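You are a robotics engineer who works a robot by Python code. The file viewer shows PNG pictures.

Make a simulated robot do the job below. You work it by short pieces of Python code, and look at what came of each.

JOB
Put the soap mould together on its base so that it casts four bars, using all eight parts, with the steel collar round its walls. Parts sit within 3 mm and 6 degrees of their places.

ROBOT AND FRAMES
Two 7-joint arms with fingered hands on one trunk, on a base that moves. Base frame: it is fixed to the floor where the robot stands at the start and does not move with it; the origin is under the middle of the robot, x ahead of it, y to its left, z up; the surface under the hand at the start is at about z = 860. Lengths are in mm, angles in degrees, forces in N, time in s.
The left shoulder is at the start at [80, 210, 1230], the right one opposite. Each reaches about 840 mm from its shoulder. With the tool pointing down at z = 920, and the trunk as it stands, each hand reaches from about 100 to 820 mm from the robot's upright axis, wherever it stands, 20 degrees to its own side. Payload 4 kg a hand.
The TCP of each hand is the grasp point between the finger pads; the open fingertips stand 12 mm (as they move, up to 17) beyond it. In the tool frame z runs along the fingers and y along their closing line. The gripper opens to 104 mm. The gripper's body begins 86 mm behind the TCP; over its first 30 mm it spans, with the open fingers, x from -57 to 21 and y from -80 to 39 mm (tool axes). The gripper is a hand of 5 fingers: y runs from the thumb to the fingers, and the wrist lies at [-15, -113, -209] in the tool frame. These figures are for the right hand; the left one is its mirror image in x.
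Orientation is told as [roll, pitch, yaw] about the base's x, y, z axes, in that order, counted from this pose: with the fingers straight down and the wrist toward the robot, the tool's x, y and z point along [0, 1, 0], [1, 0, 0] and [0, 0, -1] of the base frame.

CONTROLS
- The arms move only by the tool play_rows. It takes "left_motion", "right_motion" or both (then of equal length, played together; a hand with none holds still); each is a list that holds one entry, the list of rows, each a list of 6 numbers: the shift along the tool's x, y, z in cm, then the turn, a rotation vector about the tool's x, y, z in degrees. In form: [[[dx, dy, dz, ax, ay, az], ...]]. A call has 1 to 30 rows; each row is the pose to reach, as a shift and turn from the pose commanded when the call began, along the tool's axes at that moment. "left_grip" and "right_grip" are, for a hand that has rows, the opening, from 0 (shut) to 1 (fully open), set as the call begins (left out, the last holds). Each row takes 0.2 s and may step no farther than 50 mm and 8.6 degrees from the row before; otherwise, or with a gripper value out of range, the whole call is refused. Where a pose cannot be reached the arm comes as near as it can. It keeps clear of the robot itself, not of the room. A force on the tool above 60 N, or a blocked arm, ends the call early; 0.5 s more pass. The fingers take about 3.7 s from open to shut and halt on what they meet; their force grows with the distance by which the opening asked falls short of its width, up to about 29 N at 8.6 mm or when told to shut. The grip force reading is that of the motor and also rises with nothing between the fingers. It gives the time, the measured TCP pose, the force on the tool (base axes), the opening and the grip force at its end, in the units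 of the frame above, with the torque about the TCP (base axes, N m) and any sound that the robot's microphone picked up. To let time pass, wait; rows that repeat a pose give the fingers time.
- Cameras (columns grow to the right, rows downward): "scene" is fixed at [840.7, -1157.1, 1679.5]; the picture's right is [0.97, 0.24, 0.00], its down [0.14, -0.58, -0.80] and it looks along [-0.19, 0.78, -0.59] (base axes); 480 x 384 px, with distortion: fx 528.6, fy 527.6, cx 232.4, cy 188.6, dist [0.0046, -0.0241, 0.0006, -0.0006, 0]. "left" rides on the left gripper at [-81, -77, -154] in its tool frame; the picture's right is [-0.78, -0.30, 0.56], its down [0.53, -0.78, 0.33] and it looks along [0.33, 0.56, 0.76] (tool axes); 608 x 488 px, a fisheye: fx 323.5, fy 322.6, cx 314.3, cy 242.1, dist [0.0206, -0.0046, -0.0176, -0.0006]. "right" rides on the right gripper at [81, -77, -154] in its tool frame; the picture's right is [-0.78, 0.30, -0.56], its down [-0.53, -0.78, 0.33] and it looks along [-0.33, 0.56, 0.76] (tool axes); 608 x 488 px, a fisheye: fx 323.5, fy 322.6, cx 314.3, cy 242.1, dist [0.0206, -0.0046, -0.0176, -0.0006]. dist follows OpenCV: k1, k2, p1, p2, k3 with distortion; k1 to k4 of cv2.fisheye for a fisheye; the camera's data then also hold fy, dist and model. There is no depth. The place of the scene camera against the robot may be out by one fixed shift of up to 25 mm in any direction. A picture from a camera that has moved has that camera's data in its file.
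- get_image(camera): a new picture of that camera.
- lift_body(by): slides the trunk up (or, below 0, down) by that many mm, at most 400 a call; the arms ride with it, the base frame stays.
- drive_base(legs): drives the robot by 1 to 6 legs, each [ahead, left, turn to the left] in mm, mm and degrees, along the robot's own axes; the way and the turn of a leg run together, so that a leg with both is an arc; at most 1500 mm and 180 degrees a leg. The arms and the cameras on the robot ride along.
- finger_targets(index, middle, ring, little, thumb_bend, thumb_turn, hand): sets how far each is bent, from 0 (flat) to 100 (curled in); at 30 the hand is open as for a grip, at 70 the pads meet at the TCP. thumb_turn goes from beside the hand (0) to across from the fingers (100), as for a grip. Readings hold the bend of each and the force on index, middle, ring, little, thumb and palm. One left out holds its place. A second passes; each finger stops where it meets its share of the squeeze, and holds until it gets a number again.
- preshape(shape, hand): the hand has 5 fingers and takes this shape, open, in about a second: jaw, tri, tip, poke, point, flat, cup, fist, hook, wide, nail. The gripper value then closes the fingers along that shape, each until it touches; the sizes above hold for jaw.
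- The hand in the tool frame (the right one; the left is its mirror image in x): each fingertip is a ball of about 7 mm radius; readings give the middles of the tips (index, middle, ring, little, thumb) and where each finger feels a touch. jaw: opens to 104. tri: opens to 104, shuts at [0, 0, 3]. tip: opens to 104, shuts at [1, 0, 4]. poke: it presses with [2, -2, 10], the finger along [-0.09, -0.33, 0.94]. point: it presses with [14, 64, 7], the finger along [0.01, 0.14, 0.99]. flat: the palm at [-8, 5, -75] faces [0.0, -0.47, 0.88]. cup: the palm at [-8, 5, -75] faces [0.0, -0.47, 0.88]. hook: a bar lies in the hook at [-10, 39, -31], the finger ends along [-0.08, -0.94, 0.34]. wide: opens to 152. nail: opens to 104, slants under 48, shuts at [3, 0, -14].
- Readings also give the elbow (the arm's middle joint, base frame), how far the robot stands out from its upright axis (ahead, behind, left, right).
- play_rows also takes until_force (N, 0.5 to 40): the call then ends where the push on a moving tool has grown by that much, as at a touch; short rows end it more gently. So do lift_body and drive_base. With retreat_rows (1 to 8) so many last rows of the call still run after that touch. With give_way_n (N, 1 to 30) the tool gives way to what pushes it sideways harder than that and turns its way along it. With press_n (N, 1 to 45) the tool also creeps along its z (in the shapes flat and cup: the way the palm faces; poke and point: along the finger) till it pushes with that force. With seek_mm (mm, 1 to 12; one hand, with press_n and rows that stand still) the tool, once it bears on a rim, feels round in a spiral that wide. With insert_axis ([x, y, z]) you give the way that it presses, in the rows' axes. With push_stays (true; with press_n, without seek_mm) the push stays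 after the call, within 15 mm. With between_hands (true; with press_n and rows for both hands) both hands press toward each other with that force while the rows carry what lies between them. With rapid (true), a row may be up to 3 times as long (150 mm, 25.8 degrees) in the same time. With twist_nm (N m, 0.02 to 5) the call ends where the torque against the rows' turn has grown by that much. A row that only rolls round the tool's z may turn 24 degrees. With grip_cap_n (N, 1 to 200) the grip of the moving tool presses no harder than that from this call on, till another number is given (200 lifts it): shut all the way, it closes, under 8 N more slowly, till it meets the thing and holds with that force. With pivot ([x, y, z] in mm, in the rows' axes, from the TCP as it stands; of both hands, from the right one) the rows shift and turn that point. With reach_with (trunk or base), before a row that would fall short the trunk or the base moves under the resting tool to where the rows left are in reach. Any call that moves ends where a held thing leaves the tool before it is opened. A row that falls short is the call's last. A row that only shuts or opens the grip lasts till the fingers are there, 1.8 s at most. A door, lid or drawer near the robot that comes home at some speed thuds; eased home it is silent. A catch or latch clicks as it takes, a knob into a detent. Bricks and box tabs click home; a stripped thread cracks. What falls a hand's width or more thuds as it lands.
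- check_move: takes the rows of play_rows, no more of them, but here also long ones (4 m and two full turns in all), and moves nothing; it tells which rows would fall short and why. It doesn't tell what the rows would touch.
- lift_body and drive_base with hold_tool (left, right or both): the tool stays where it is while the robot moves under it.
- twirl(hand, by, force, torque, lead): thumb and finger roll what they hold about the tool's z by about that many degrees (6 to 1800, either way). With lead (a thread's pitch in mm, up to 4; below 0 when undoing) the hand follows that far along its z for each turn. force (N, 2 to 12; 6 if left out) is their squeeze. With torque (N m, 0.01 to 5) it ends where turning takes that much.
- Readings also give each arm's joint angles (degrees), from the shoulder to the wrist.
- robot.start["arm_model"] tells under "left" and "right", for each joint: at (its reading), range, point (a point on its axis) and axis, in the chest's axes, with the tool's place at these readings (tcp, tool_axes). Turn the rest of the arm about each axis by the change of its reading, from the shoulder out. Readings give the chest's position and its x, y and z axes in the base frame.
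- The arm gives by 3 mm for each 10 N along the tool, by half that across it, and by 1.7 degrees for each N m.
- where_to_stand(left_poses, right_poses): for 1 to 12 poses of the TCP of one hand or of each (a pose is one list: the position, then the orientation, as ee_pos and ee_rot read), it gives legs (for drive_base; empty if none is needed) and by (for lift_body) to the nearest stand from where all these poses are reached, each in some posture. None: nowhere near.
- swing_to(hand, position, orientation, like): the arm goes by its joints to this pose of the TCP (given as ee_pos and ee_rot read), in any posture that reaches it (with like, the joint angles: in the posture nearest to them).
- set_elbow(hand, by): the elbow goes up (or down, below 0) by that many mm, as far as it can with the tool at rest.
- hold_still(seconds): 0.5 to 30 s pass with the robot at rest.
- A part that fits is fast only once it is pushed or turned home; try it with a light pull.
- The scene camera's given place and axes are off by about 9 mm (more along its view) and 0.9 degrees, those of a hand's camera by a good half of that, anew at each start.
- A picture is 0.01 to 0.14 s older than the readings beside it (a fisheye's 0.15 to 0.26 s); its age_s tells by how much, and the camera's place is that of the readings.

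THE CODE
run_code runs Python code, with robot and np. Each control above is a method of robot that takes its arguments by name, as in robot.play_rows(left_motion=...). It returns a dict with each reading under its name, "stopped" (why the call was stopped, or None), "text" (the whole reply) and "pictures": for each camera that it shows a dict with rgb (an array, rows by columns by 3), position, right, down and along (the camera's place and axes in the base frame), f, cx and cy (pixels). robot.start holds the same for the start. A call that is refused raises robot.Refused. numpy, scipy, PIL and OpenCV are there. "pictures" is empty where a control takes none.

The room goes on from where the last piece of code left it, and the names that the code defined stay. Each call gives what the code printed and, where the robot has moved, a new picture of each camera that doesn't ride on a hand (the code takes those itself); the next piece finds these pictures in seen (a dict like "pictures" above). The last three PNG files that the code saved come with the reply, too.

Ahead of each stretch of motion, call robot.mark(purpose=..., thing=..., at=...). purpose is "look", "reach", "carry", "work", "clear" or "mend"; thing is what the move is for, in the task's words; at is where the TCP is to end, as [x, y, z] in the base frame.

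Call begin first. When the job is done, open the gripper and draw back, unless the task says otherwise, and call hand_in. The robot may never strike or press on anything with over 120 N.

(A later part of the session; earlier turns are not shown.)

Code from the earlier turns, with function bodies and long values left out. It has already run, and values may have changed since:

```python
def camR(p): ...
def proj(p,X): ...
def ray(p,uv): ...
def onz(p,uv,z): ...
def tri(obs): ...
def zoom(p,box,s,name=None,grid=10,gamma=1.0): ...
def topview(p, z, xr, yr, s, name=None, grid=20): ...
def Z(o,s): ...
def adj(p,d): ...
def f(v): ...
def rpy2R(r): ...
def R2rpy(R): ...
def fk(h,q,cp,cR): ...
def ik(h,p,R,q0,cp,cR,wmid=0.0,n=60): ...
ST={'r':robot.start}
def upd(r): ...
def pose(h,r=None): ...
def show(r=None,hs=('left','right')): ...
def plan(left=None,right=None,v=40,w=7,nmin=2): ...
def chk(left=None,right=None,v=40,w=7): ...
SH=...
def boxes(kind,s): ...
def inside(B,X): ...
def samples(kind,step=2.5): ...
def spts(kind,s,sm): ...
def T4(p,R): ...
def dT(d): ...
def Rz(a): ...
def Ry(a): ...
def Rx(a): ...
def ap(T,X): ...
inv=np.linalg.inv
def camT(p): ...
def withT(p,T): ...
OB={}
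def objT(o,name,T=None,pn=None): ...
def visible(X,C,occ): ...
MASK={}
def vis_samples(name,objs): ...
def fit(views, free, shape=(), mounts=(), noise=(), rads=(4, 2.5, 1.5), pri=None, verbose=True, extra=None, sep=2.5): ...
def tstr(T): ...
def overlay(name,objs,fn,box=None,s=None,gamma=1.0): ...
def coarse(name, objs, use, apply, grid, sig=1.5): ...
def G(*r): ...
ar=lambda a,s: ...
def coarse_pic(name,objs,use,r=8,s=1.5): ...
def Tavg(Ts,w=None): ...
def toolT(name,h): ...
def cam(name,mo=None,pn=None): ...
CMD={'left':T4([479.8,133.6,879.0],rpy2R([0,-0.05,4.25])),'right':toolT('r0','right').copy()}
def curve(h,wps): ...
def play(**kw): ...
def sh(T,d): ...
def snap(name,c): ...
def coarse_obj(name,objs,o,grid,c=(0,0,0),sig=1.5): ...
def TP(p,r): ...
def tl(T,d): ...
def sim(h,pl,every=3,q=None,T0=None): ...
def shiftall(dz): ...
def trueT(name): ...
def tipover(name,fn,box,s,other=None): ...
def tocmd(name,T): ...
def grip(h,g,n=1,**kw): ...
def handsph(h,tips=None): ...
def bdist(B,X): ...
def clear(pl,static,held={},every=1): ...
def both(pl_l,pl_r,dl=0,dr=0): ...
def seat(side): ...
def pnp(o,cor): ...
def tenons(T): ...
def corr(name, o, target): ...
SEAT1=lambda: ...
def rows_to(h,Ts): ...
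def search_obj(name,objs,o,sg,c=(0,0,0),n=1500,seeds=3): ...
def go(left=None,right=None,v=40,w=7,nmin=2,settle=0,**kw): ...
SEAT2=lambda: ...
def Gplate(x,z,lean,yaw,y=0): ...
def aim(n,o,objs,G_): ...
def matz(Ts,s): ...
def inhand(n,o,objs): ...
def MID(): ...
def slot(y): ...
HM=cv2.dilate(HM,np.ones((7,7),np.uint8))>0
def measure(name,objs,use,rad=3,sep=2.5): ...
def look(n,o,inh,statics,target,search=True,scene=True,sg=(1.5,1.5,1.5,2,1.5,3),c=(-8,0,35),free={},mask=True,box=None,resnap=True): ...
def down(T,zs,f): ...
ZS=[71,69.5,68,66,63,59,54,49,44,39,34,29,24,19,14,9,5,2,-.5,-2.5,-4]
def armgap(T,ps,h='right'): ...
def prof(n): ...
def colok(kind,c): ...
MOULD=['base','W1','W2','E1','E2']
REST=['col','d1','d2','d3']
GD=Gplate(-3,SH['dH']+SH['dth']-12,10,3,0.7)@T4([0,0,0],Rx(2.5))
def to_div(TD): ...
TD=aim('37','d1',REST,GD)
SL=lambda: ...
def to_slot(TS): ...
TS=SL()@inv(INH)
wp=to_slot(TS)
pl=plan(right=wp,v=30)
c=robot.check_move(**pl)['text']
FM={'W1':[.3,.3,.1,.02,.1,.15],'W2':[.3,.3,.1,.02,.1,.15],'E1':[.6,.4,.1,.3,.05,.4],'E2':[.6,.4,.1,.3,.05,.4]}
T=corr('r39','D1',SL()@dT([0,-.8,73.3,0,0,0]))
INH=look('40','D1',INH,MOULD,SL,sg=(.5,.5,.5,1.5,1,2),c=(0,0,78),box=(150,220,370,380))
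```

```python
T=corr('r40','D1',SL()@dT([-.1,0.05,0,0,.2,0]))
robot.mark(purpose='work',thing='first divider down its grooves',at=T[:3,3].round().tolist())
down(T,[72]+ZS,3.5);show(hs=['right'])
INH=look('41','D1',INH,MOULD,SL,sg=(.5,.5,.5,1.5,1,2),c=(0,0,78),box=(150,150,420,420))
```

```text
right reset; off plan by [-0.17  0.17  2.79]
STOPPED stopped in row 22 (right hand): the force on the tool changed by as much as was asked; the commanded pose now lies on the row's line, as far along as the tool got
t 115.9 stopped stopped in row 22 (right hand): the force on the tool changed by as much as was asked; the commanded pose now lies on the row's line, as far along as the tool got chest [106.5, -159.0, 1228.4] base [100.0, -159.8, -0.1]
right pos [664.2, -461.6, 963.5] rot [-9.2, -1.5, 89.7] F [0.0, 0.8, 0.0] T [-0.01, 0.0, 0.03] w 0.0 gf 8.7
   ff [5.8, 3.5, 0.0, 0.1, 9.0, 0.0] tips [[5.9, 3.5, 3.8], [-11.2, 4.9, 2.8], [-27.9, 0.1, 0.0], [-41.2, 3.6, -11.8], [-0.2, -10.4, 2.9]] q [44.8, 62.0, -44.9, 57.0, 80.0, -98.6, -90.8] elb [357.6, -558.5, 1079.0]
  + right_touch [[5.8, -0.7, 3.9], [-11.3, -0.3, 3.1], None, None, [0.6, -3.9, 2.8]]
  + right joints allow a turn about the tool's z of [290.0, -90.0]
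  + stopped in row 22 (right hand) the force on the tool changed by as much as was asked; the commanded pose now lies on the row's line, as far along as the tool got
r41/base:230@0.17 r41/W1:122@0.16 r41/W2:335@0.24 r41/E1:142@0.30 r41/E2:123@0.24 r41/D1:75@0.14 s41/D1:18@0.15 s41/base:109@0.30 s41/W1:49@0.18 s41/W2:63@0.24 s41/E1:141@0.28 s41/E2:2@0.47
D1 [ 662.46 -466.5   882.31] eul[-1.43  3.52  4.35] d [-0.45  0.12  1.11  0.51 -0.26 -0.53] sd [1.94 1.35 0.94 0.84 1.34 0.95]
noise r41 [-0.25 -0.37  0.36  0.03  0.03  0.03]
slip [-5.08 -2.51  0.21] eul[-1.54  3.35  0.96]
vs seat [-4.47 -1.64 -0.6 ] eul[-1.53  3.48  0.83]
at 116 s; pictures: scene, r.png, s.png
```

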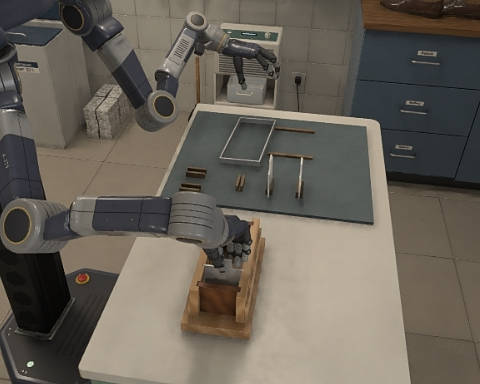

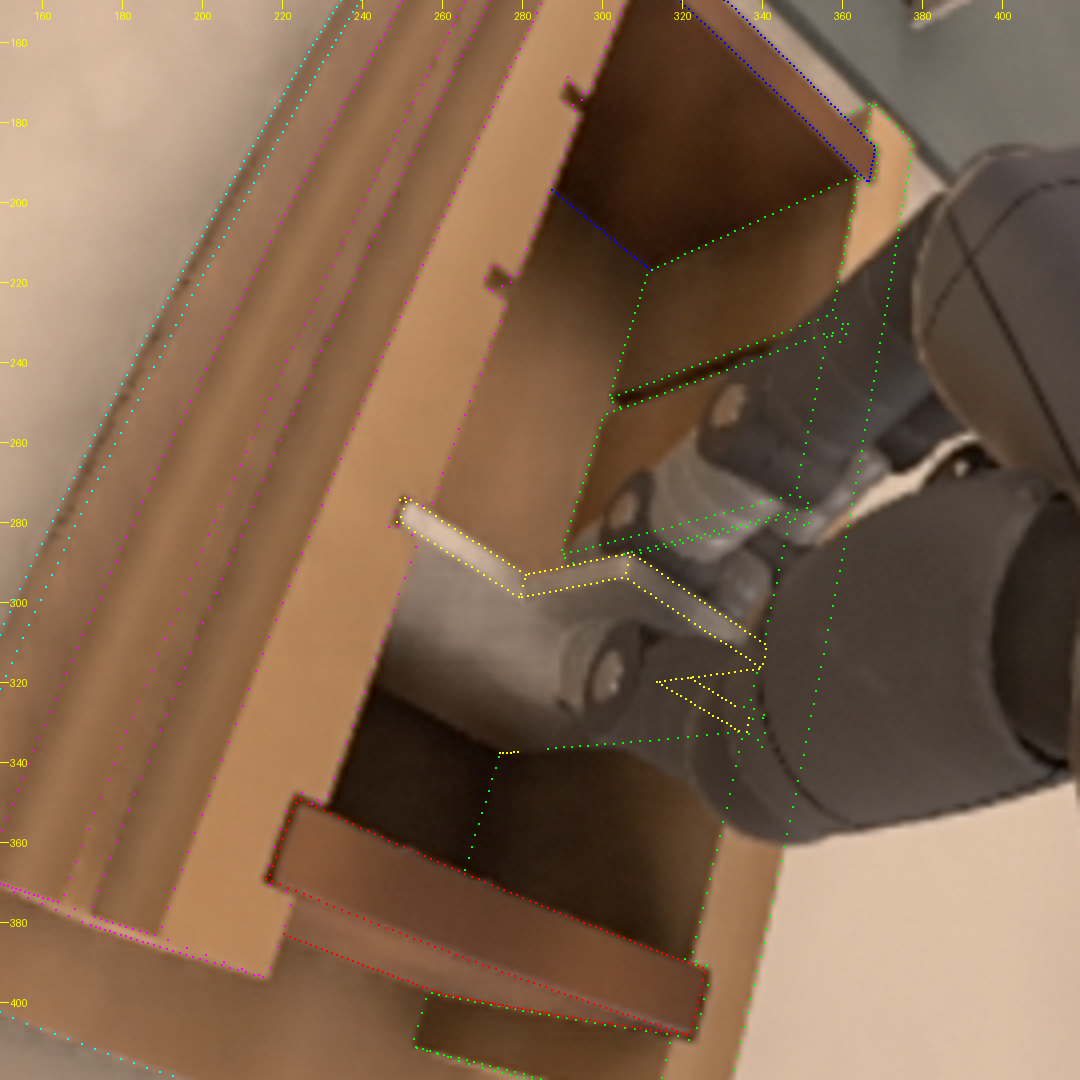

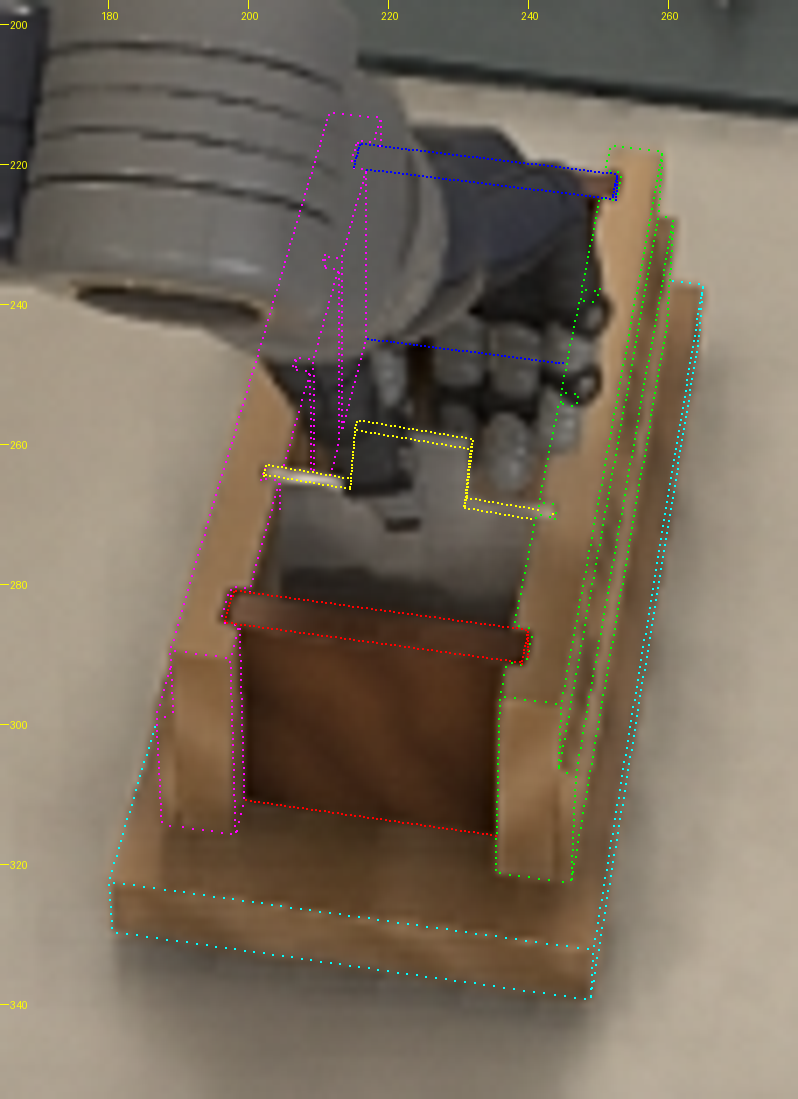

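```python
OB['D1']['T']=SL();GD2=inv(SL())@trueT('r41');print(tstr(GD2),tstr(inv(GD)@GD2));GD2[:3,3]=[-2.7,2.0,80.2]
MOULD=MOULD+['D1'];REST=['col','d2','d3']
TD=OB['d2']['T']@GD2;print(TD[:3,3],R2rpy(TD[:3,:3]))
robot.mark(purpose='clear',thing='first divider',at=sh(CMD['right'],[0,0,60])[:3,3].round().tolist())
grip('right',22/104)
def to_div(TD):
    return [sh(CMD['right'],[0,0,28]),(CMD['right'][:3,3]+[0,25,62],Tavg([CMD['right'],TD],[.92,.08])[:3,:3]),(TD[:3,3]+[0,-45,80],Tavg([CMD['right'],TD],[.08,.92])[:3,:3]),sh(TD,[0,0,34])]
wp=to_div(TD);pl=plan(right=wp,v=34,w=7.5);clear(pl,MOULD+REST,every=2);c=robot.check_move(**pl)['text'];print(c)
assert c.startswith('every row')
robot.mark(purpose='reach',thing='second divider',at=TD[:3,3].round().tolist())
go(right=wp,v=34,w=7.5,settle=1);show(hs=['right'])
TD=aim('42','d2',REST,GD2)
```

```text
[-1.96  2.59 80.41] eul[  1.35 170.77  -3.86] [-1.24  1.81 -0.56] eul[-3.14  1.06  7.04]
[694.62 -86.07 950.98] [-9.08 -3.65 -0.04]
right off plan by [-0.1 -0.1 -0.1]
0: L[ 600.  250. 1000.] R[ 664. -461.  972.] hands 598 | left-col 86 | right-D1 5
2: L[ 600.  250. 1000.] R[ 665. -436. 1015.] hands 570 | left-col 86 | right-D1 30
4: L[ 600.  250. 1000.] R[ 670. -380. 1024.] hands 519 | left-col 86 | right-W1 63
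6: L[ 600.  250. 1000.] R[ 675. -325. 1027.] hands 469 | left-col 86 | right-E2 63
8: L[ 600.  250. 1000.] R[ 681. -270. 1028.] hands 385 | left-col 86 | right-W1 72
10: L[ 600.  250. 1000.] R[ 686. -214. 1027.] hands 304 | left-col 86 | right-d2 102
12: L[ 600.  250. 1000.] R[ 691. -154. 1018.] hands 231 | left-col 86 | right-d2 58
14: L[ 600.  250. 1000.] R[ 694. -106. 1000.] hands 185 | left-col 86 | right-d2 29
16: L[ 600.  250. 1000.] R[695. -87. 986.] hands 170 | left-col 86 | right-d2 16
every row is in reach
right fingertips at the last pose, as now bent (base frame): [[713.0, -81.0, 982.0], [713.0, -98.0, 985.0], [713.0, -114.0, 991.0], [714.0, -126.0, 1006.0], [676.0, -87.0, 982.0]]
right off plan by [ 2.18 -0.53  0.32]
t 122.0 stopped None chest [106.8, -156.4, 1228.2] base [100.0, -159.8, -0.1]
right pos [696.8, -86.6, 985.3] rot [-9.2, -3.8, 0.1] F [0.2, 0.4, -0.4] T [0.0, 0.0, -0.01] w 20.5 gf 0.1
   ff [0.1, 0.0, 0.0, 0.0, 0.0, 0.0] tips [[5.7, 17.9, 4.3], [-11.1, 18.2, 3.5], [-28.2, 18.9, 1.0], [-42.2, 21.5, -11.9], [0.4, -19.1, 3.3]] q [-11.4, 65.2, -56.2, 64.4, 11.9, -91.3, 53.6] elb [450.5, -327.4, 1092.0]
  + right joints allow a turn about the tool's z of [60.0, -110.0]
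(array([ 2., -2., -1.,  0.,  0.,  0.]), np.float64(12.858905306082384), np.float64(7.424627545819751))
r42/col:126@0.06 r42/d2:271@0.40 r42/d3:175@0.10
d2 [698.72 -89.34 870.86] eul[  3.88  -0.11 -84.46] d [ 0.81  2.65 -0.01  1.58 -0.01  1.72] sd [0.32 0.24 0.47 0.16 0.05 0.23]
noise r42 [ 2.04 -0.53  0.63  0.04  0.01 -0.07]
target [694.53 -88.53 951.9 ] [-8.95 -5.2   1.49]
at 122 s; pictures: scene, r.png
```

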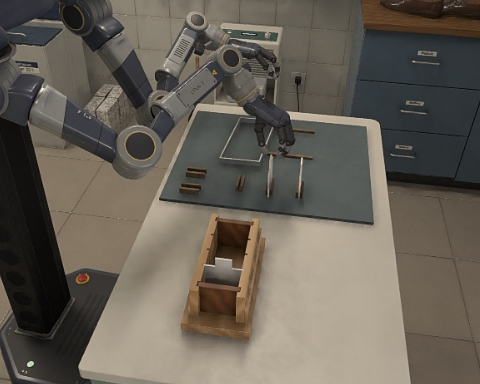

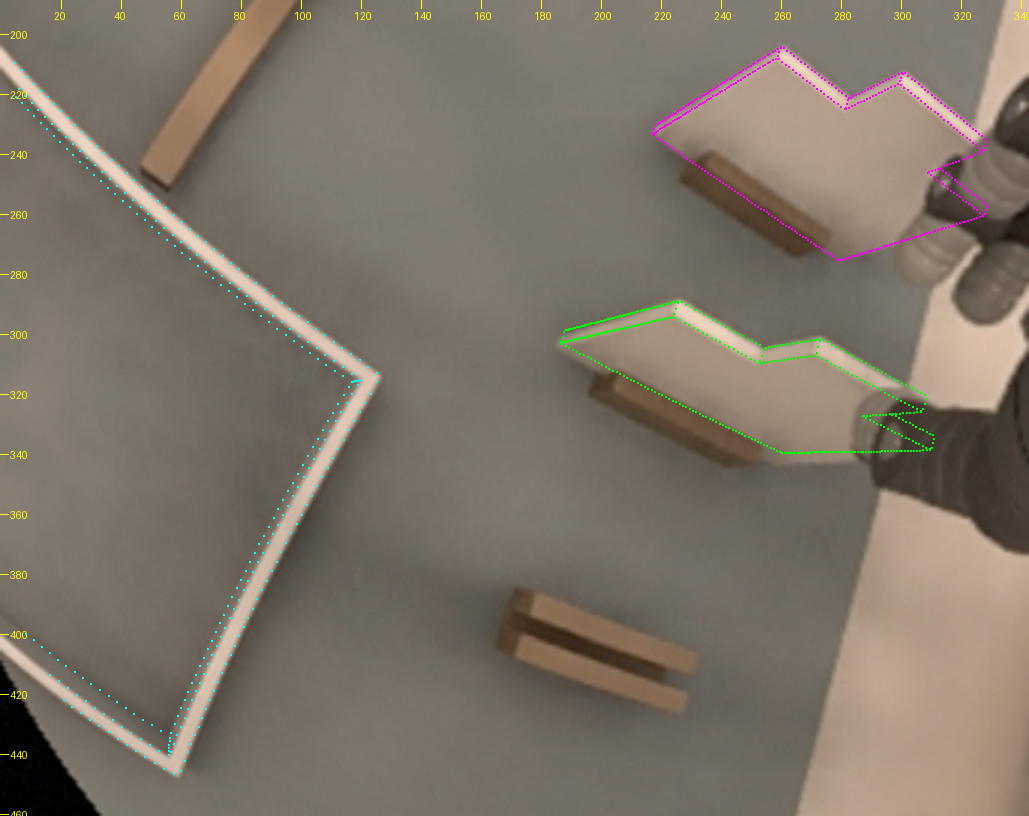

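```python
OB['d2']['T']=T4([696.02,-88.9,870.76],Rz(-86.18)@Rx(2.2))
TD=tocmd('r42',OB['d2']['T']@GD2);TD=sh(TD,[0,1,0]);print(TD[:3,3])
def fetch(TD,y,name,n,o):
    global INH,SL
    go(right=[sh(TD,[0,0,17]),TD],v=20);show(hs=['right'])
    assert max(ST['r']['right_finger forces'])<2
    grip('right',0,grip_cap_n=9);show(hs=['right'])
    assert ST['r']['right_finger forces'][4]>6
    INH=inv(GD2);OB['held']=dict(kind='div',hand='right',T=INH)
    SL=lambda:slot(y)
    TS=SL()@GD2;wp=to_slot(sh(TS,[0,1,-1]))
    pl=plan(right=wp,v=30);clear(pl,MOULD+REST[2:],{'right':'held'},2);c=robot.check_move(**pl)['text'];assert c.startswith('every row')
    robot.mark(purpose='carry',thing=name,at=TS[:3,3].round().tolist())
    go(right=wp,v=30,settle=2);show(hs=['right'])
    OB[o]=dict(kind='div',T=SL())
    INH=look(n,o,INH,MOULD,SL,sg=(1,1,1,2,2,3),c=(0,0,78),box=(130,180,400,420))
fetch(TD,0,'second divider to the middle grooves','43','D2')
```

```text
[694.26 -86.98 951.87]
right off plan by [-0.06  0.58 -1.07]
t 122.9 stopped None chest [106.9, -156.4, 1228.2] base [100.0, -159.8, -0.1]
right pos [694.2, -86.4, 950.8] rot [-9.0, -3.5, 0.0] F [0.0, 1.3, 0.5] T [0.0, 0.03, 0.03] w 20.5 gf 0.0
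   ff [0.0, 0.0, 0.0, 0.0, 0.1, 0.0] tips [[5.7, 17.9, 4.3], [-11.1, 18.2, 3.5], [-28.2, 18.9, 1.0], [-42.2, 21.5, -11.9], [0.4, -19.1, 3.3]] q [-11.4, 61.7, -57.1, 63.4, 9.9, -88.3, 55.4] elb [438.4, -332.1, 1079.8]
  + right joints allow a turn about the tool's z of [60.0, -110.0]
right off plan by [ 0.05  0.34 -0.5 ]
t 124.3 stopped None chest [106.8, -156.4, 1228.2] base [100.0, -159.8, -0.1]
right pos [694.3, -86.5, 951.1] rot [-9.0, -3.5, 0.0] F [0.2, 0.1, 0.1] T [-0.03, -0.04, 0.01] w 0.0 gf 9.0
   ff [5.0, 2.9, 0.0, 0.0, 7.7, 0.0] tips [[6.4, 6.7, 4.2], [-10.9, 7.7, 4.9], [-27.5, 1.9, 0.2], [-41.7, 4.5, -12.7], [-0.4, -7.5, 2.2]] q [-11.4, 61.7, -57.1, 63.4, 9.9, -88.3, 55.4] elb [438.4, -332.1, 1079.8]
  + left_mean force [-0.09, -0.07, -0.09]
  + right_mean force [-0.12, -0.05, -0.01]
  + right_touch [[5.7, 1.6, 3.6], [-12.6, 2.8, 3.9], None, None, [0.2, -1.6, 3.2]]
  + right joints allow a turn about the tool's z of [60.0, -110.0]
0: L[ 600.  250. 1000.] R[694. -87. 959.] hands 169 | left-held 297 | right-d3 42 | held-d3 71
2: L[ 600.  250. 1000.] R[ 693.  -96. 1007.] hands 178 | left-held 298 | right-d3 69 | held-d3 71
4: L[ 600.  250. 1000.] R[ 689. -130. 1051.] hands 216 | left-d3 313 | right-d3 104 | held-d3 80
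6: L[ 600.  250. 1000.] R[ 683. -176. 1067.] hands 272 | left-d3 313 | right-d3 137 | held-W1 100
8: L[ 600.  250. 1000.] R[ 676. -220. 1076.] hands 336 | left-d3 313 | right-W1 137 | held-W1 70
10: L[ 600.  250. 1000.] R[ 670. -263. 1082.] hands 406 | left-d3 313 | right-W1 127 | held-W1 53
12: L[ 600.  250. 1000.] R[ 665. -309. 1083.] hands 455 | left-d3 313 | right-E2 120 | held-W1 51
14: L[ 600.  250. 1000.] R[ 661. -359. 1076.] hands 498 | left-d3 313 | right-E2 111 | held-W2 42
16: L[ 600.  250. 1000.] R[ 660. -401. 1057.] hands 537 | left-d3 313 | right-D1 89 | held-W2 24
18: L[ 600.  250. 1000.] R[ 661. -418. 1045.] hands 553 | left-d3 313 | right-D1 70 | held-W2 12
right off plan by [-2.56 -0.52  1.91]
t 129.4 stopped None chest [106.7, -158.2, 1228.3] base [100.0, -159.8, -0.1]
right pos [658.5, -419.4, 1046.0] rot [-8.7, -1.5, 89.4] F [-0.8, 0.3, 0.3] T [0.0, 0.01, -0.01] w 0.0 gf 9.2
   ff [5.2, 2.7, 0.0, 0.0, 7.8, 0.1] tips [[6.4, 6.7, 4.2], [-10.9, 7.7, 4.9], [-27.5, 1.9, 0.2], [-41.7, 4.5, -12.7], [-0.4, -7.5, 2.2]] q [40.0, 66.7, -37.9, 64.4, 80.3, -105.4, -77.1] elb [381.3, -549.3, 1096.6]
  + left_mean force [-0.1, -0.06, 0.18]
  + right_mean force [-0.06, -0.13, -0.1]
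  + right_touch [[6.3, 2.0, 4.8], [-12.5, 1.9, 3.6], None, None, [0.3, -2.4, 3.4]]
  + right joints allow a turn about the tool's z of [280.0, -100.0]
r43/base:238@0.12 r43/W1:171@0.15 r43/W2:295@0.16 r43/E1:123@0.51 r43/E2:143@0.16 r43/D1:99@0.19 r43/D2:248@0.16 s43/D2:94@0.17 s43/base:110@0.31 s43/W1:57@0.15 s43/W2:75@0.26 s43/E1:115@0.24 s43/D1:18@0.30
D2 [ 663.72 -425.97  965.98] eul[-2.45 -0.36  0.23] d [ 0.41 -0.79  1.09 -0.35 -0.07  1.29] sd [0.29 0.29 0.64 0.15 0.31 0.29]
noise r43 [-0.6  -2.94  0.11  0.03  0.06  0.02]
slip [ 1.3  -1.89  0.54] eul[-2.59 -0.79 -3.17]
vs seat [-0.42 -4.24 83.1 ] eul[-2.55 -0.41 -3.3 ]
at 129 s; pictures: scene, r.png, s.png
```

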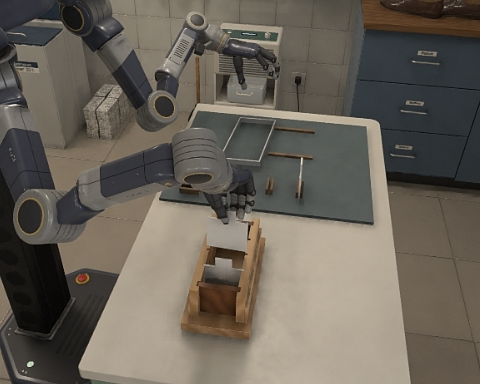

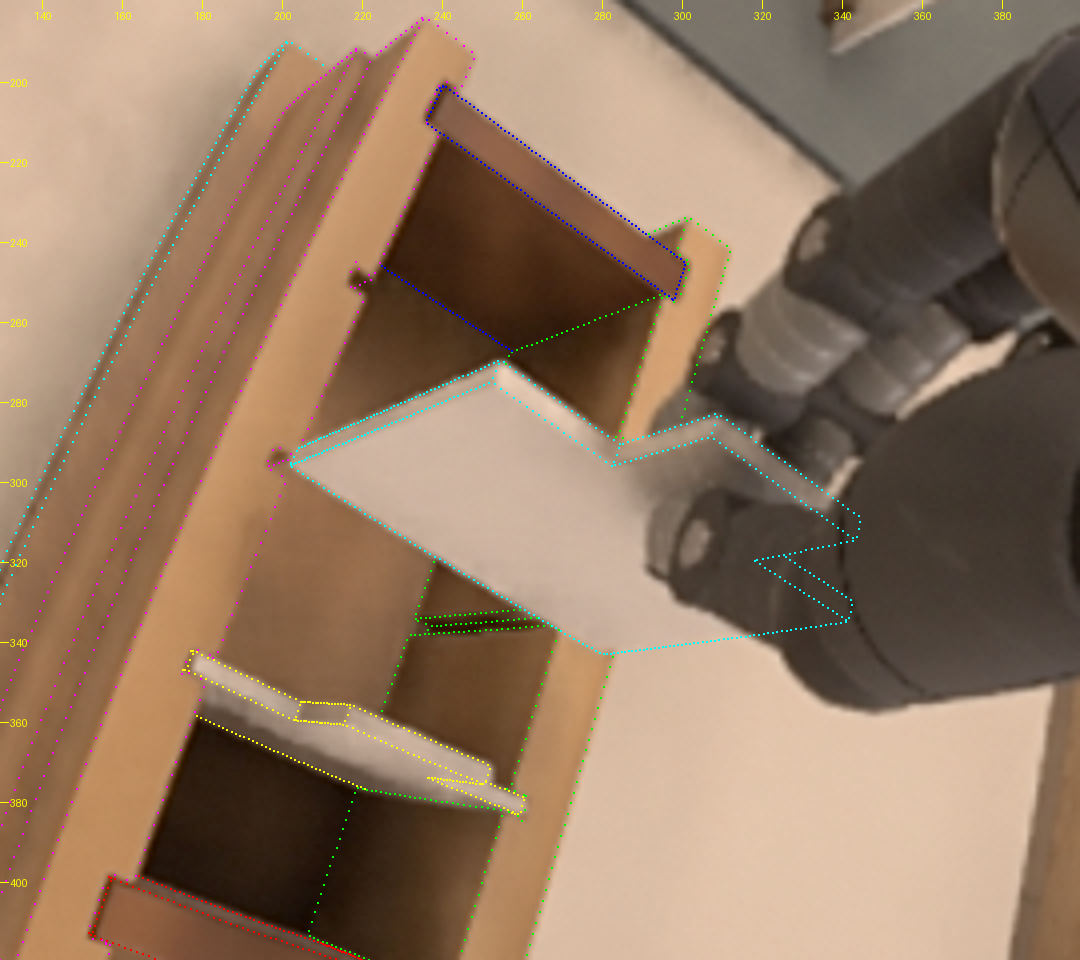

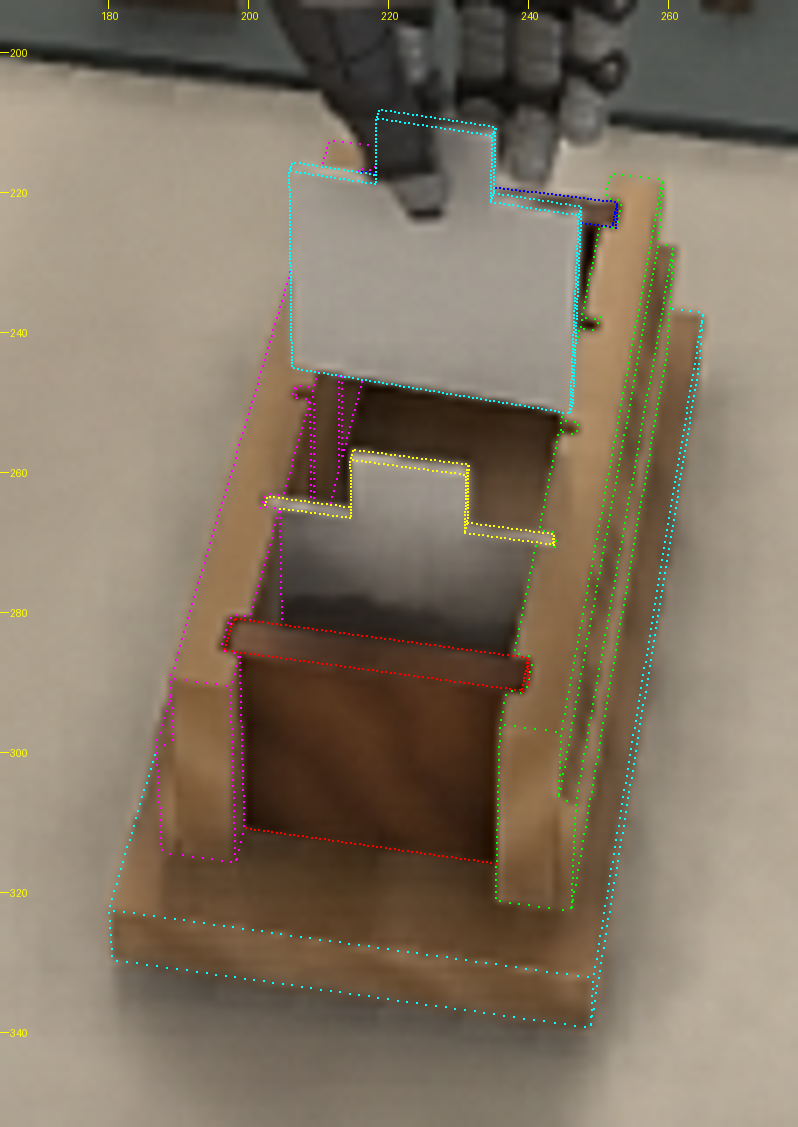

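```python
FM.update(base=[.4,.4,.05,.01,.01,.15],D1=[.6,.4,.1,.3,.05,.4])
fit({'r43':MOULD+['D2'],'s43':MOULD+['D2'],'r41':MOULD,'s41':MOULD},{'D2':[3]*6,**FM},noise=['r43','r41'],rads=(2,1.5))
INH=inv(trueT('r43'))@OB['D2']['T'];print(tstr(inv(SL())@OB['D2']['T']))
T=corr('r43','D2',SL()@dT([0,-1.6,73.3,0,0,0]))
go(right=[T],v=4,w=2.5,settle=2);show(hs=['right'])
INH=look('44','D2',INH,MOULD,SL,search=False,box=(150,220,370,380))
```

```text
r43/base:238@0.12 r43/W1:171@0.08 r43/W2:292@0.14 r43/E1:126@0.38 r43/E2:143@0.11 r43/D1:105@0.20 r43/D2:248@0.16 s43/base:111@0.22 s43/W1:57@0.11 s43/W2:74@0.16 s43/E1:113@0.19 s43/D1:18@0.17 s43/D2:78@0.17 r41/base:228@0.14 r41/W1:125@0.17 r41/W2:334@0.17 r41/E1:145@0.34 r41/E2:125@0.18 r41/D1:75@0.17 s41/base:108@0.22 s41/W1:49@0.12 s41/W2:63@0.15 s41/E1:139@0.24 s41/E2:3@0.47 s41/D1:18@0.16
D2 [ 663.59 -425.87  965.9 ] eul[-2.49 -0.45  0.2 ] d [-0.13  0.1  -0.08 -0.05 -0.09 -0.02] sd [0.33 0.36 0.65 0.17 0.32 0.3 ]
W1 [ 699.26 -419.69  882.75] eul[   0.02    0.15 -176.08] d [ 0.03  0.13  0.02 -0.    0.01 -0.04] sd [0.16 0.16 0.09 0.02 0.09 0.08]
W2 [ 628.05 -424.02  883.04] eul[-0.05  0.29  4.05] d [-0.28 -0.09  0.02  0.    0.04  0.  ] sd [0.16 0.18 0.09 0.02 0.08 0.06]
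E1 [ 670.27 -513.76  882.89] eul[0.16 0.04 3.49] d [ 0.1   0.14 -0.02  0.25 -0.   -0.15] sd [0.58 0.18 0.1  0.13 0.05 0.15]
E2 [ 657.21 -329.73  882.79] eul[0.28 0.06 3.27] d [-0.   -0.04 -0.02  0.08  0.01 -0.41] sd [0.6  0.28 0.1  0.21 0.05 0.22]
base [ 663.58 -421.59  882.6 ] eul[0.1  0.04 3.91] d [-0.02  0.5   0.   -0.   -0.    0.05] sd [0.16 0.17 0.05 0.01 0.01 0.06]
D1 [ 667.03 -464.59  882.92] eul[-0.02  0.05  3.41] d [ 0.21 -0.01  0.   -0.13  0.   -0.11] sd [0.23 0.28 0.1  0.19 0.05 0.21]
noise r43 [-0.32 -2.81  0.11  0.07 -0.02  0.01]
noise r41 [-0.09 -0.51  0.39 -0.01 -0.05  0.  ]
[-0.41 -4.02 83.  ] eul[-2.59 -0.5  -3.29]
right off plan by [ 0.26 -0.71  0.48]
t 130.8 stopped None chest [106.7, -158.2, 1228.3] base [100.0, -159.8, -0.1]
right pos [661.9, -421.0, 1035.3] rot [-8.5, -3.8, 92.9] F [0.2, 0.7, -0.2] T [0.0, -0.02, -0.02] w 0.0 gf 8.9
   ff [5.2, 2.7, 0.1, 0.0, 7.9, 0.1] tips [[6.4, 6.7, 4.2], [-10.9, 7.7, 4.9], [-27.5, 1.9, 0.2], [-41.7, 4.5, -12.7], [-0.4, -7.5, 2.2]] q [39.3, 66.3, -37.5, 60.5, 81.8, -106.2, -82.3] elb [386.4, -544.7, 1095.4]
  + left_mean force [0.11, -0.2, -0.35]
  + right_mean force [-0.52, -0.3, -0.34]
  + right_touch [[6.5, 1.5, 4.0], [-11.9, 2.2, 3.5], None, None, [0.1, -2.2, 3.3]]
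  + right joints allow a turn about the tool's z of [150.0, -90.0]
r44/base:234@0.12 r44/W1:183@0.08 r44/W2:298@0.13 r44/E1:80@0.47 r44/E2:130@0.09 r44/D1:106@0.09 r44/D2:252@0.15 s44/D2:136@0.11 s44/base:109@0.22 s44/W1:59@0.13 s44/W2:80@0.15 s44/E1:126@0.20 s44/D1:18@0.17
D2 [ 664.18 -421.1   953.96] eul[-0.44  0.54  3.97] d [-0.18  0.43 -1.35 -0.33  0.7   0.31] sd [0.27 0.23 0.51 0.13 0.24 0.21]
noise r44 [ 0.67 -1.12 -0.31  0.05 -0.08 -0.05]
slip [-0.18  0.43 -1.36] eul[-0.33  0.71  0.32]
vs seat [ 0.48  0.69 71.06] eul[-0.54  0.49  0.48]
at 131 s; pictures: scene, r.png, s.png
```

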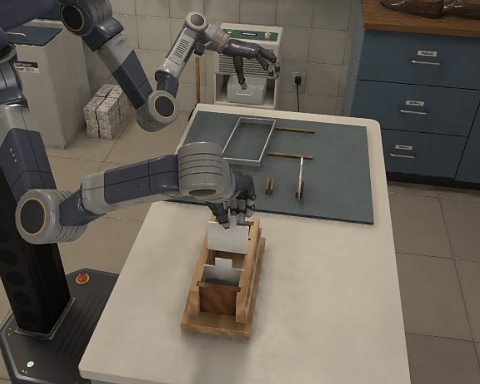

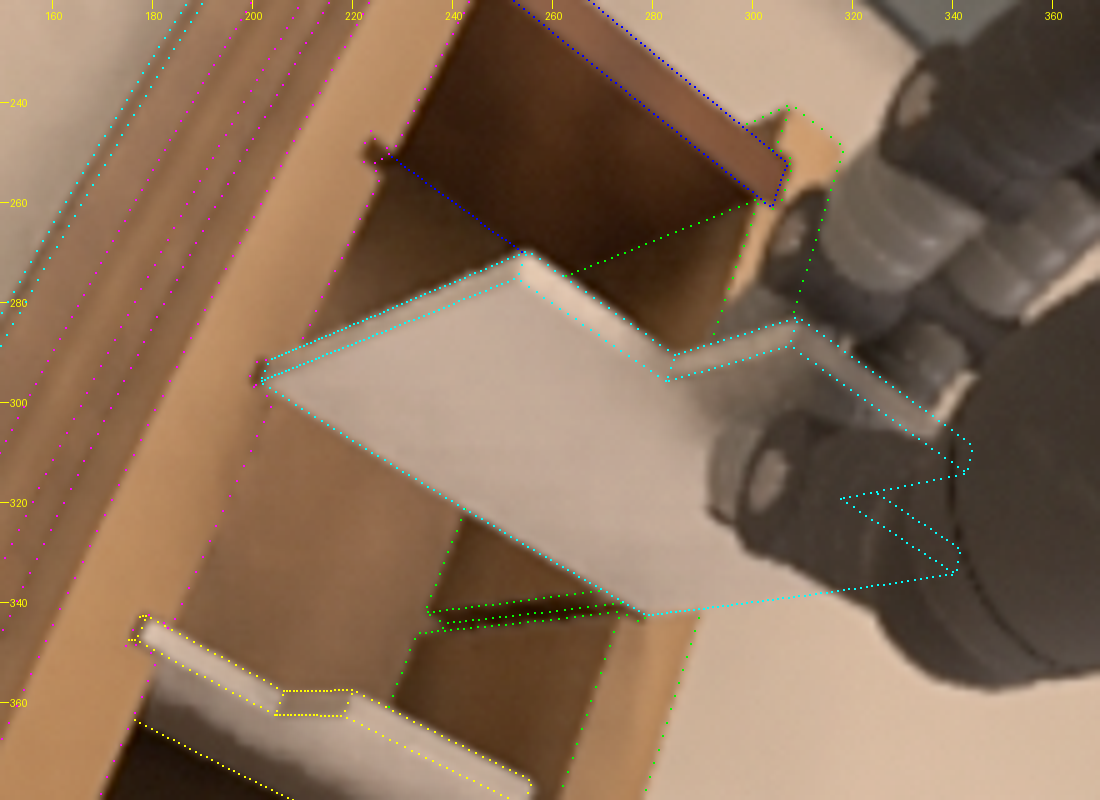

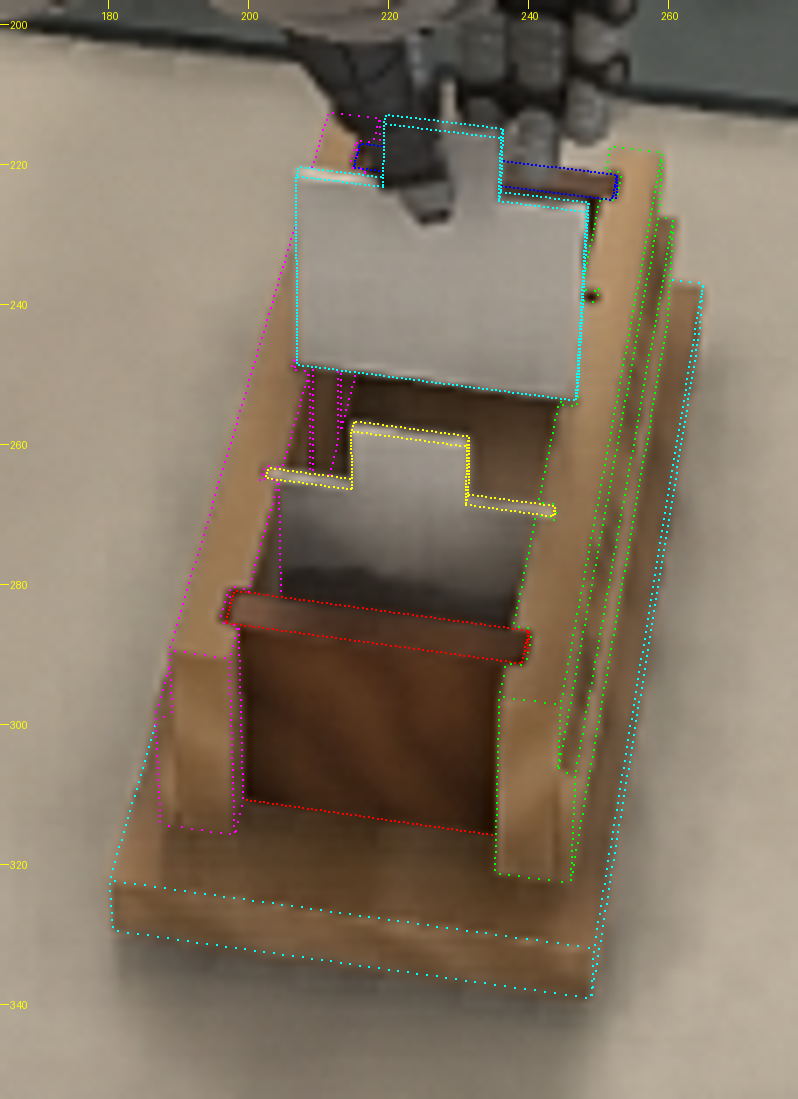

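```python
GD3=inv(INH)
T=corr('r44','D2',SL()@dT([.1,0.1,0,-.3,.2,0.1]))
robot.mark(purpose='work',thing='second divider down its grooves',at=T[:3,3].round().tolist())
down(T,ZS,3.5);show(hs=['right'])
INH=look('45','D2',INH,MOULD,SL,search=False,box=(150,150,420,420))
```

```text
right reset; off plan by [-0.75  0.4   4.59]
STOPPED stopped in row 21 (right hand): the force on the tool changed by as much as was asked; the commanded pose now lies on the row's line, as far along as the tool got
t 135.7 stopped stopped in row 21 (right hand): the force on the tool changed by as much as was asked; the commanded pose now lies on the row's line, as far along as the tool got chest [106.4, -158.0, 1228.2] base [100.0, -159.8, -0.1]
right pos [660.1, -420.6, 964.4] rot [-8.8, -4.4, 92.4] F [0.4, -0.1, 1.0] T [0.0, -0.03, 0.02] w 0.0 gf 9.3
   ff [6.6, 2.1, 0.1, 0.0, 8.0, 0.1] tips [[4.8, 5.5, 4.0], [-10.9, 7.7, 4.9], [-27.5, 1.9, 0.2], [-41.7, 4.5, -12.7], [-0.8, -6.7, 3.1]] q [40.3, 58.4, -39.1, 59.6, 77.5, -101.1, -89.1] elb [364.9, -534.3, 1059.0]
  + right_touch [[4.8, 1.9, 4.2], [-11.1, 2.0, 4.7], None, None, [-1.0, -1.8, 2.5]]
  + right joints allow a turn about the tool's z of [170.0, -90.0]
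  + stopped in row 21 (right hand) the force on the tool changed by as much as was asked; the commanded pose now lies on the row's line, as far along as the tool got
r45/base:194@0.13 r45/W1:104@0.13 r45/W2:341@0.19 r45/E1:78@0.37 r45/E2:98@0.09 r45/D1:119@0.17 r45/D2:86@0.09 s45/D2:8@0.13 s45/base:110@0.23 s45/W1:60@0.13 s45/W2:86@0.15 s45/E1:137@0.21 s45/D1:25@0.21
D2 [ 663.67 -421.86  882.33] eul[-0.12  0.57  3.86] d [-0.   -0.63  0.05 -0.27  0.28  0.42] sd [1.76 1.2  1.27 0.77 1.24 0.88]
noise r45 [ 0.04 -1.7   0.87 -0.    0.02 -0.03]
slip [-0.   -0.64  0.05] eul[-0.27  0.28  0.42]
vs seat [-0.02 -0.18 -0.57] eul[-0.23  0.52  0.37]
at 136 s; pictures: scene, r.png, s.png
```

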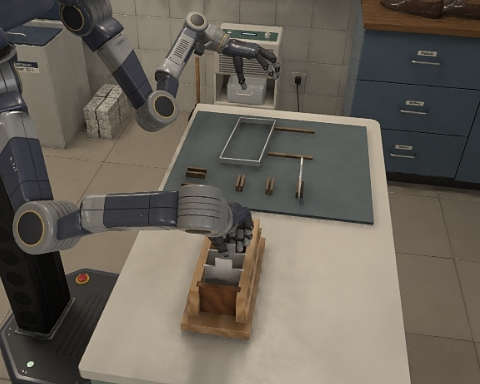

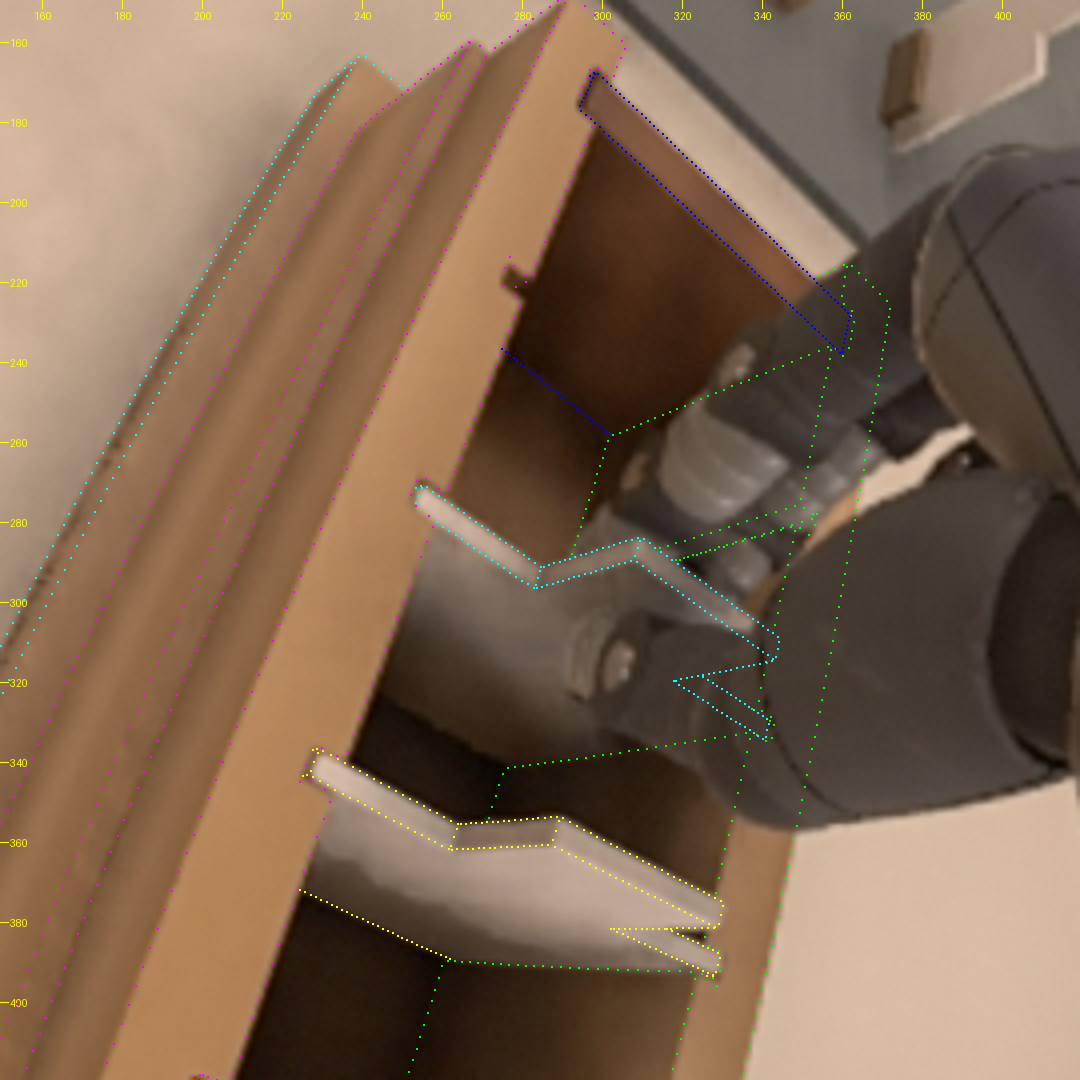

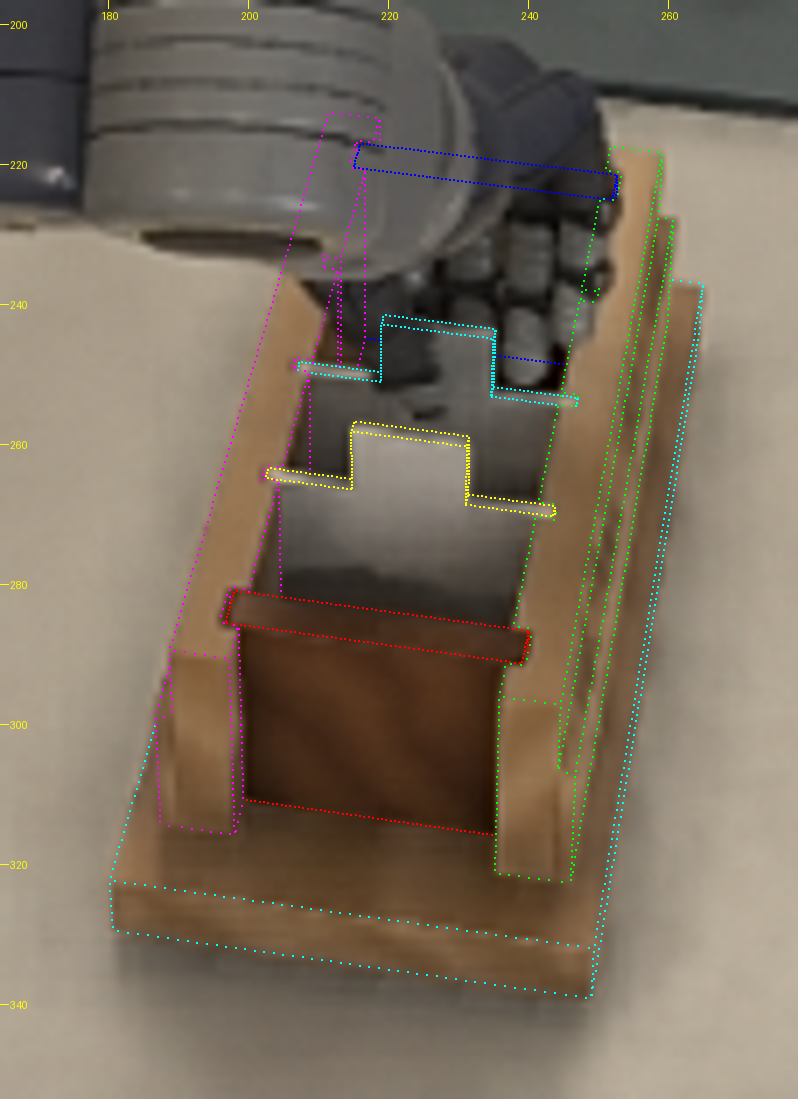

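```python
import inspect
print(SH)
print(ZS)
for k in OB: print(k, OB[k]['kind'], tstr(OB[k]['T']))
print(tstr(CMD['right']), tstr(CMD['left']))
```

```text
{'L': np.float64(220.46728924814934), 'H': np.float64(70.08605580522891), 'T': np.float64(15.809970841392532), 'gd': np.float64(5.041620490697347), 'ld': np.float64(4.555952373349363), 'hl': np.float64(44.049929686578146), 't0': np.float64(3.495801675691891), 'tt': np.float64(9.265707620094886), 'tl': np.float64(14.952808893193057), 'ty': np.float64(66.22357502142252), 'tw': np.float64(29.657054944013492), 'ge': np.float64(92.2809616042821), 'gew': np.float64(12.838175293479313), 'gs': np.float64(43.131571031797534), 'gw': np.float64(4.749792121160454), 'bL': np.float64(260.47382036945726), 'bW': np.float64(130.04732203092814), 'bH': np.float64(21.071319285357575), 'mx': np.float64(43.12684645919928), 'mw': np.float64(10.748108127593559), 'ml': np.float64(30.932480786474176), 'eW': np.float64(78.37993816789039), 'eT': np.float64(11.362376524916549), 'eH': np.float64(69.88647101578535), 'dW': np.float64(79.10231088081436), 'dT': np.float64(3.8830328040848197), 'dH': np.float64(69.66949579831278), 'dtw': np.float64(31.420750044666704), 'dth': np.float64(22.075716898280696), 'cL': np.float64(229.85418646816024), 'cW': np.float64(111.41870269061397), 'cT': np.float64(3.6820740470961137), 'cH': np.float64(16.057619549127896)}
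[71, 69.5, 68, 66, 63, 59, 54, 49, 44, 39, 34, 29, 24, 19, 14, 9, 5, 2, -0.5, -2.5, -4]
w1 wall [447.88  94.37 888.37] eul[   0.01  -89.99 -175.63]
w2 wall [896.86  30.09 888.42] eul[  0.03 -90.12   3.64]
base base [ 663.58 -421.59  882.6 ] eul[0.1  0.04 3.91]
col col [601.36 107.39 887.24] eul[-0.09 -4.2  -1.62]
e1 end [ 502.62 -147.29  870.45] eul[1.47 0.26 3.75]
e2 end [499.71 -76.92 870.51] eul[-0.73  2.97  3.99]
d1 div [621.09 -94.28 870.53] eul[  3.25  -0.   -85.82]
d2 div [696.02 -88.9  870.76] eul[  2.2    0.   -86.18]
d3 div [770.71 -83.75 870.68] eul[  2.17   0.01 -86.03]
w1L wall [-36.58 -33.4   -7.88] eul[ 0.3  90.11 89.  ]
w1L6 wall [-33.6  -32.44  -6.9 ] eul[-0.98 90.19 90.37]
h1 wall [ 666.75 -184.94 1068.03] eul[  -0.22   -8.   -178.1 ]
h0 wall [ 571.53  -83.82 1005.73] eul[  -0.64  -89.84 -174.31]
h2 wall [ 664.59 -183.12 1067.61] eul[   0.16   -8.58 -179.4 ]
w1R wall [ 19.01 -10.51  40.4 ] eul[  0.12 179.53  91.53]
h3 wall [ 697.64 -418.4   888.91] eul[  -0.09    0.22 -175.21]
tmp wall [ 704.24 -432.8   905.69] eul[  7.32  -0.53 175.23]
h3a wall [ 701.53 -431.71  907.89] eul[  7.36  -0.59 175.22]
W1 wall [ 699.26 -419.69  882.75] eul[   0.02    0.15 -176.08]
w2L wall [-16.15  34.04  -7.23] eul[ -0.36  91.06 -91.43]
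h4 wall [ 735.36 -163.44 1107.49] eul[ 10.36 -83.01   2.95]
h5 wall [ 736.01 -164.75 1108.79] eul[ 15.04 -83.47   2.25]
w2R wall [19.6  11.83 38.23] eul[  0.17 179.3  -85.35]
h6 wall [ 629.91 -424.92  881.69] eul[-0.08  0.14  4.11]
W2 wall [ 628.05 -424.02  883.04] eul[-0.05  0.29  4.05]
held div [10.06 -3.71 79.55] eul[   0.71 -170.7    -4.02]
E1 end [ 670.27 -513.76  882.89] eul[0.16 0.04 3.49]
E2 end [ 657.21 -329.73  882.79] eul[0.28 0.06 3.27]
D1 div [ 667.03 -464.59  882.92] eul[-0.02  0.05  3.41]
D2 div [ 663.67 -421.86  882.33] eul[-0.12  0.57  3.86]
[ 660.1 -420.6  964.4] eul[  4.4 171.2   2.4] [599.93 250.03 999.86] eul[  27.96 -180.    -90.01]
at 136 s; pictures: none, as the robot has not moved
```

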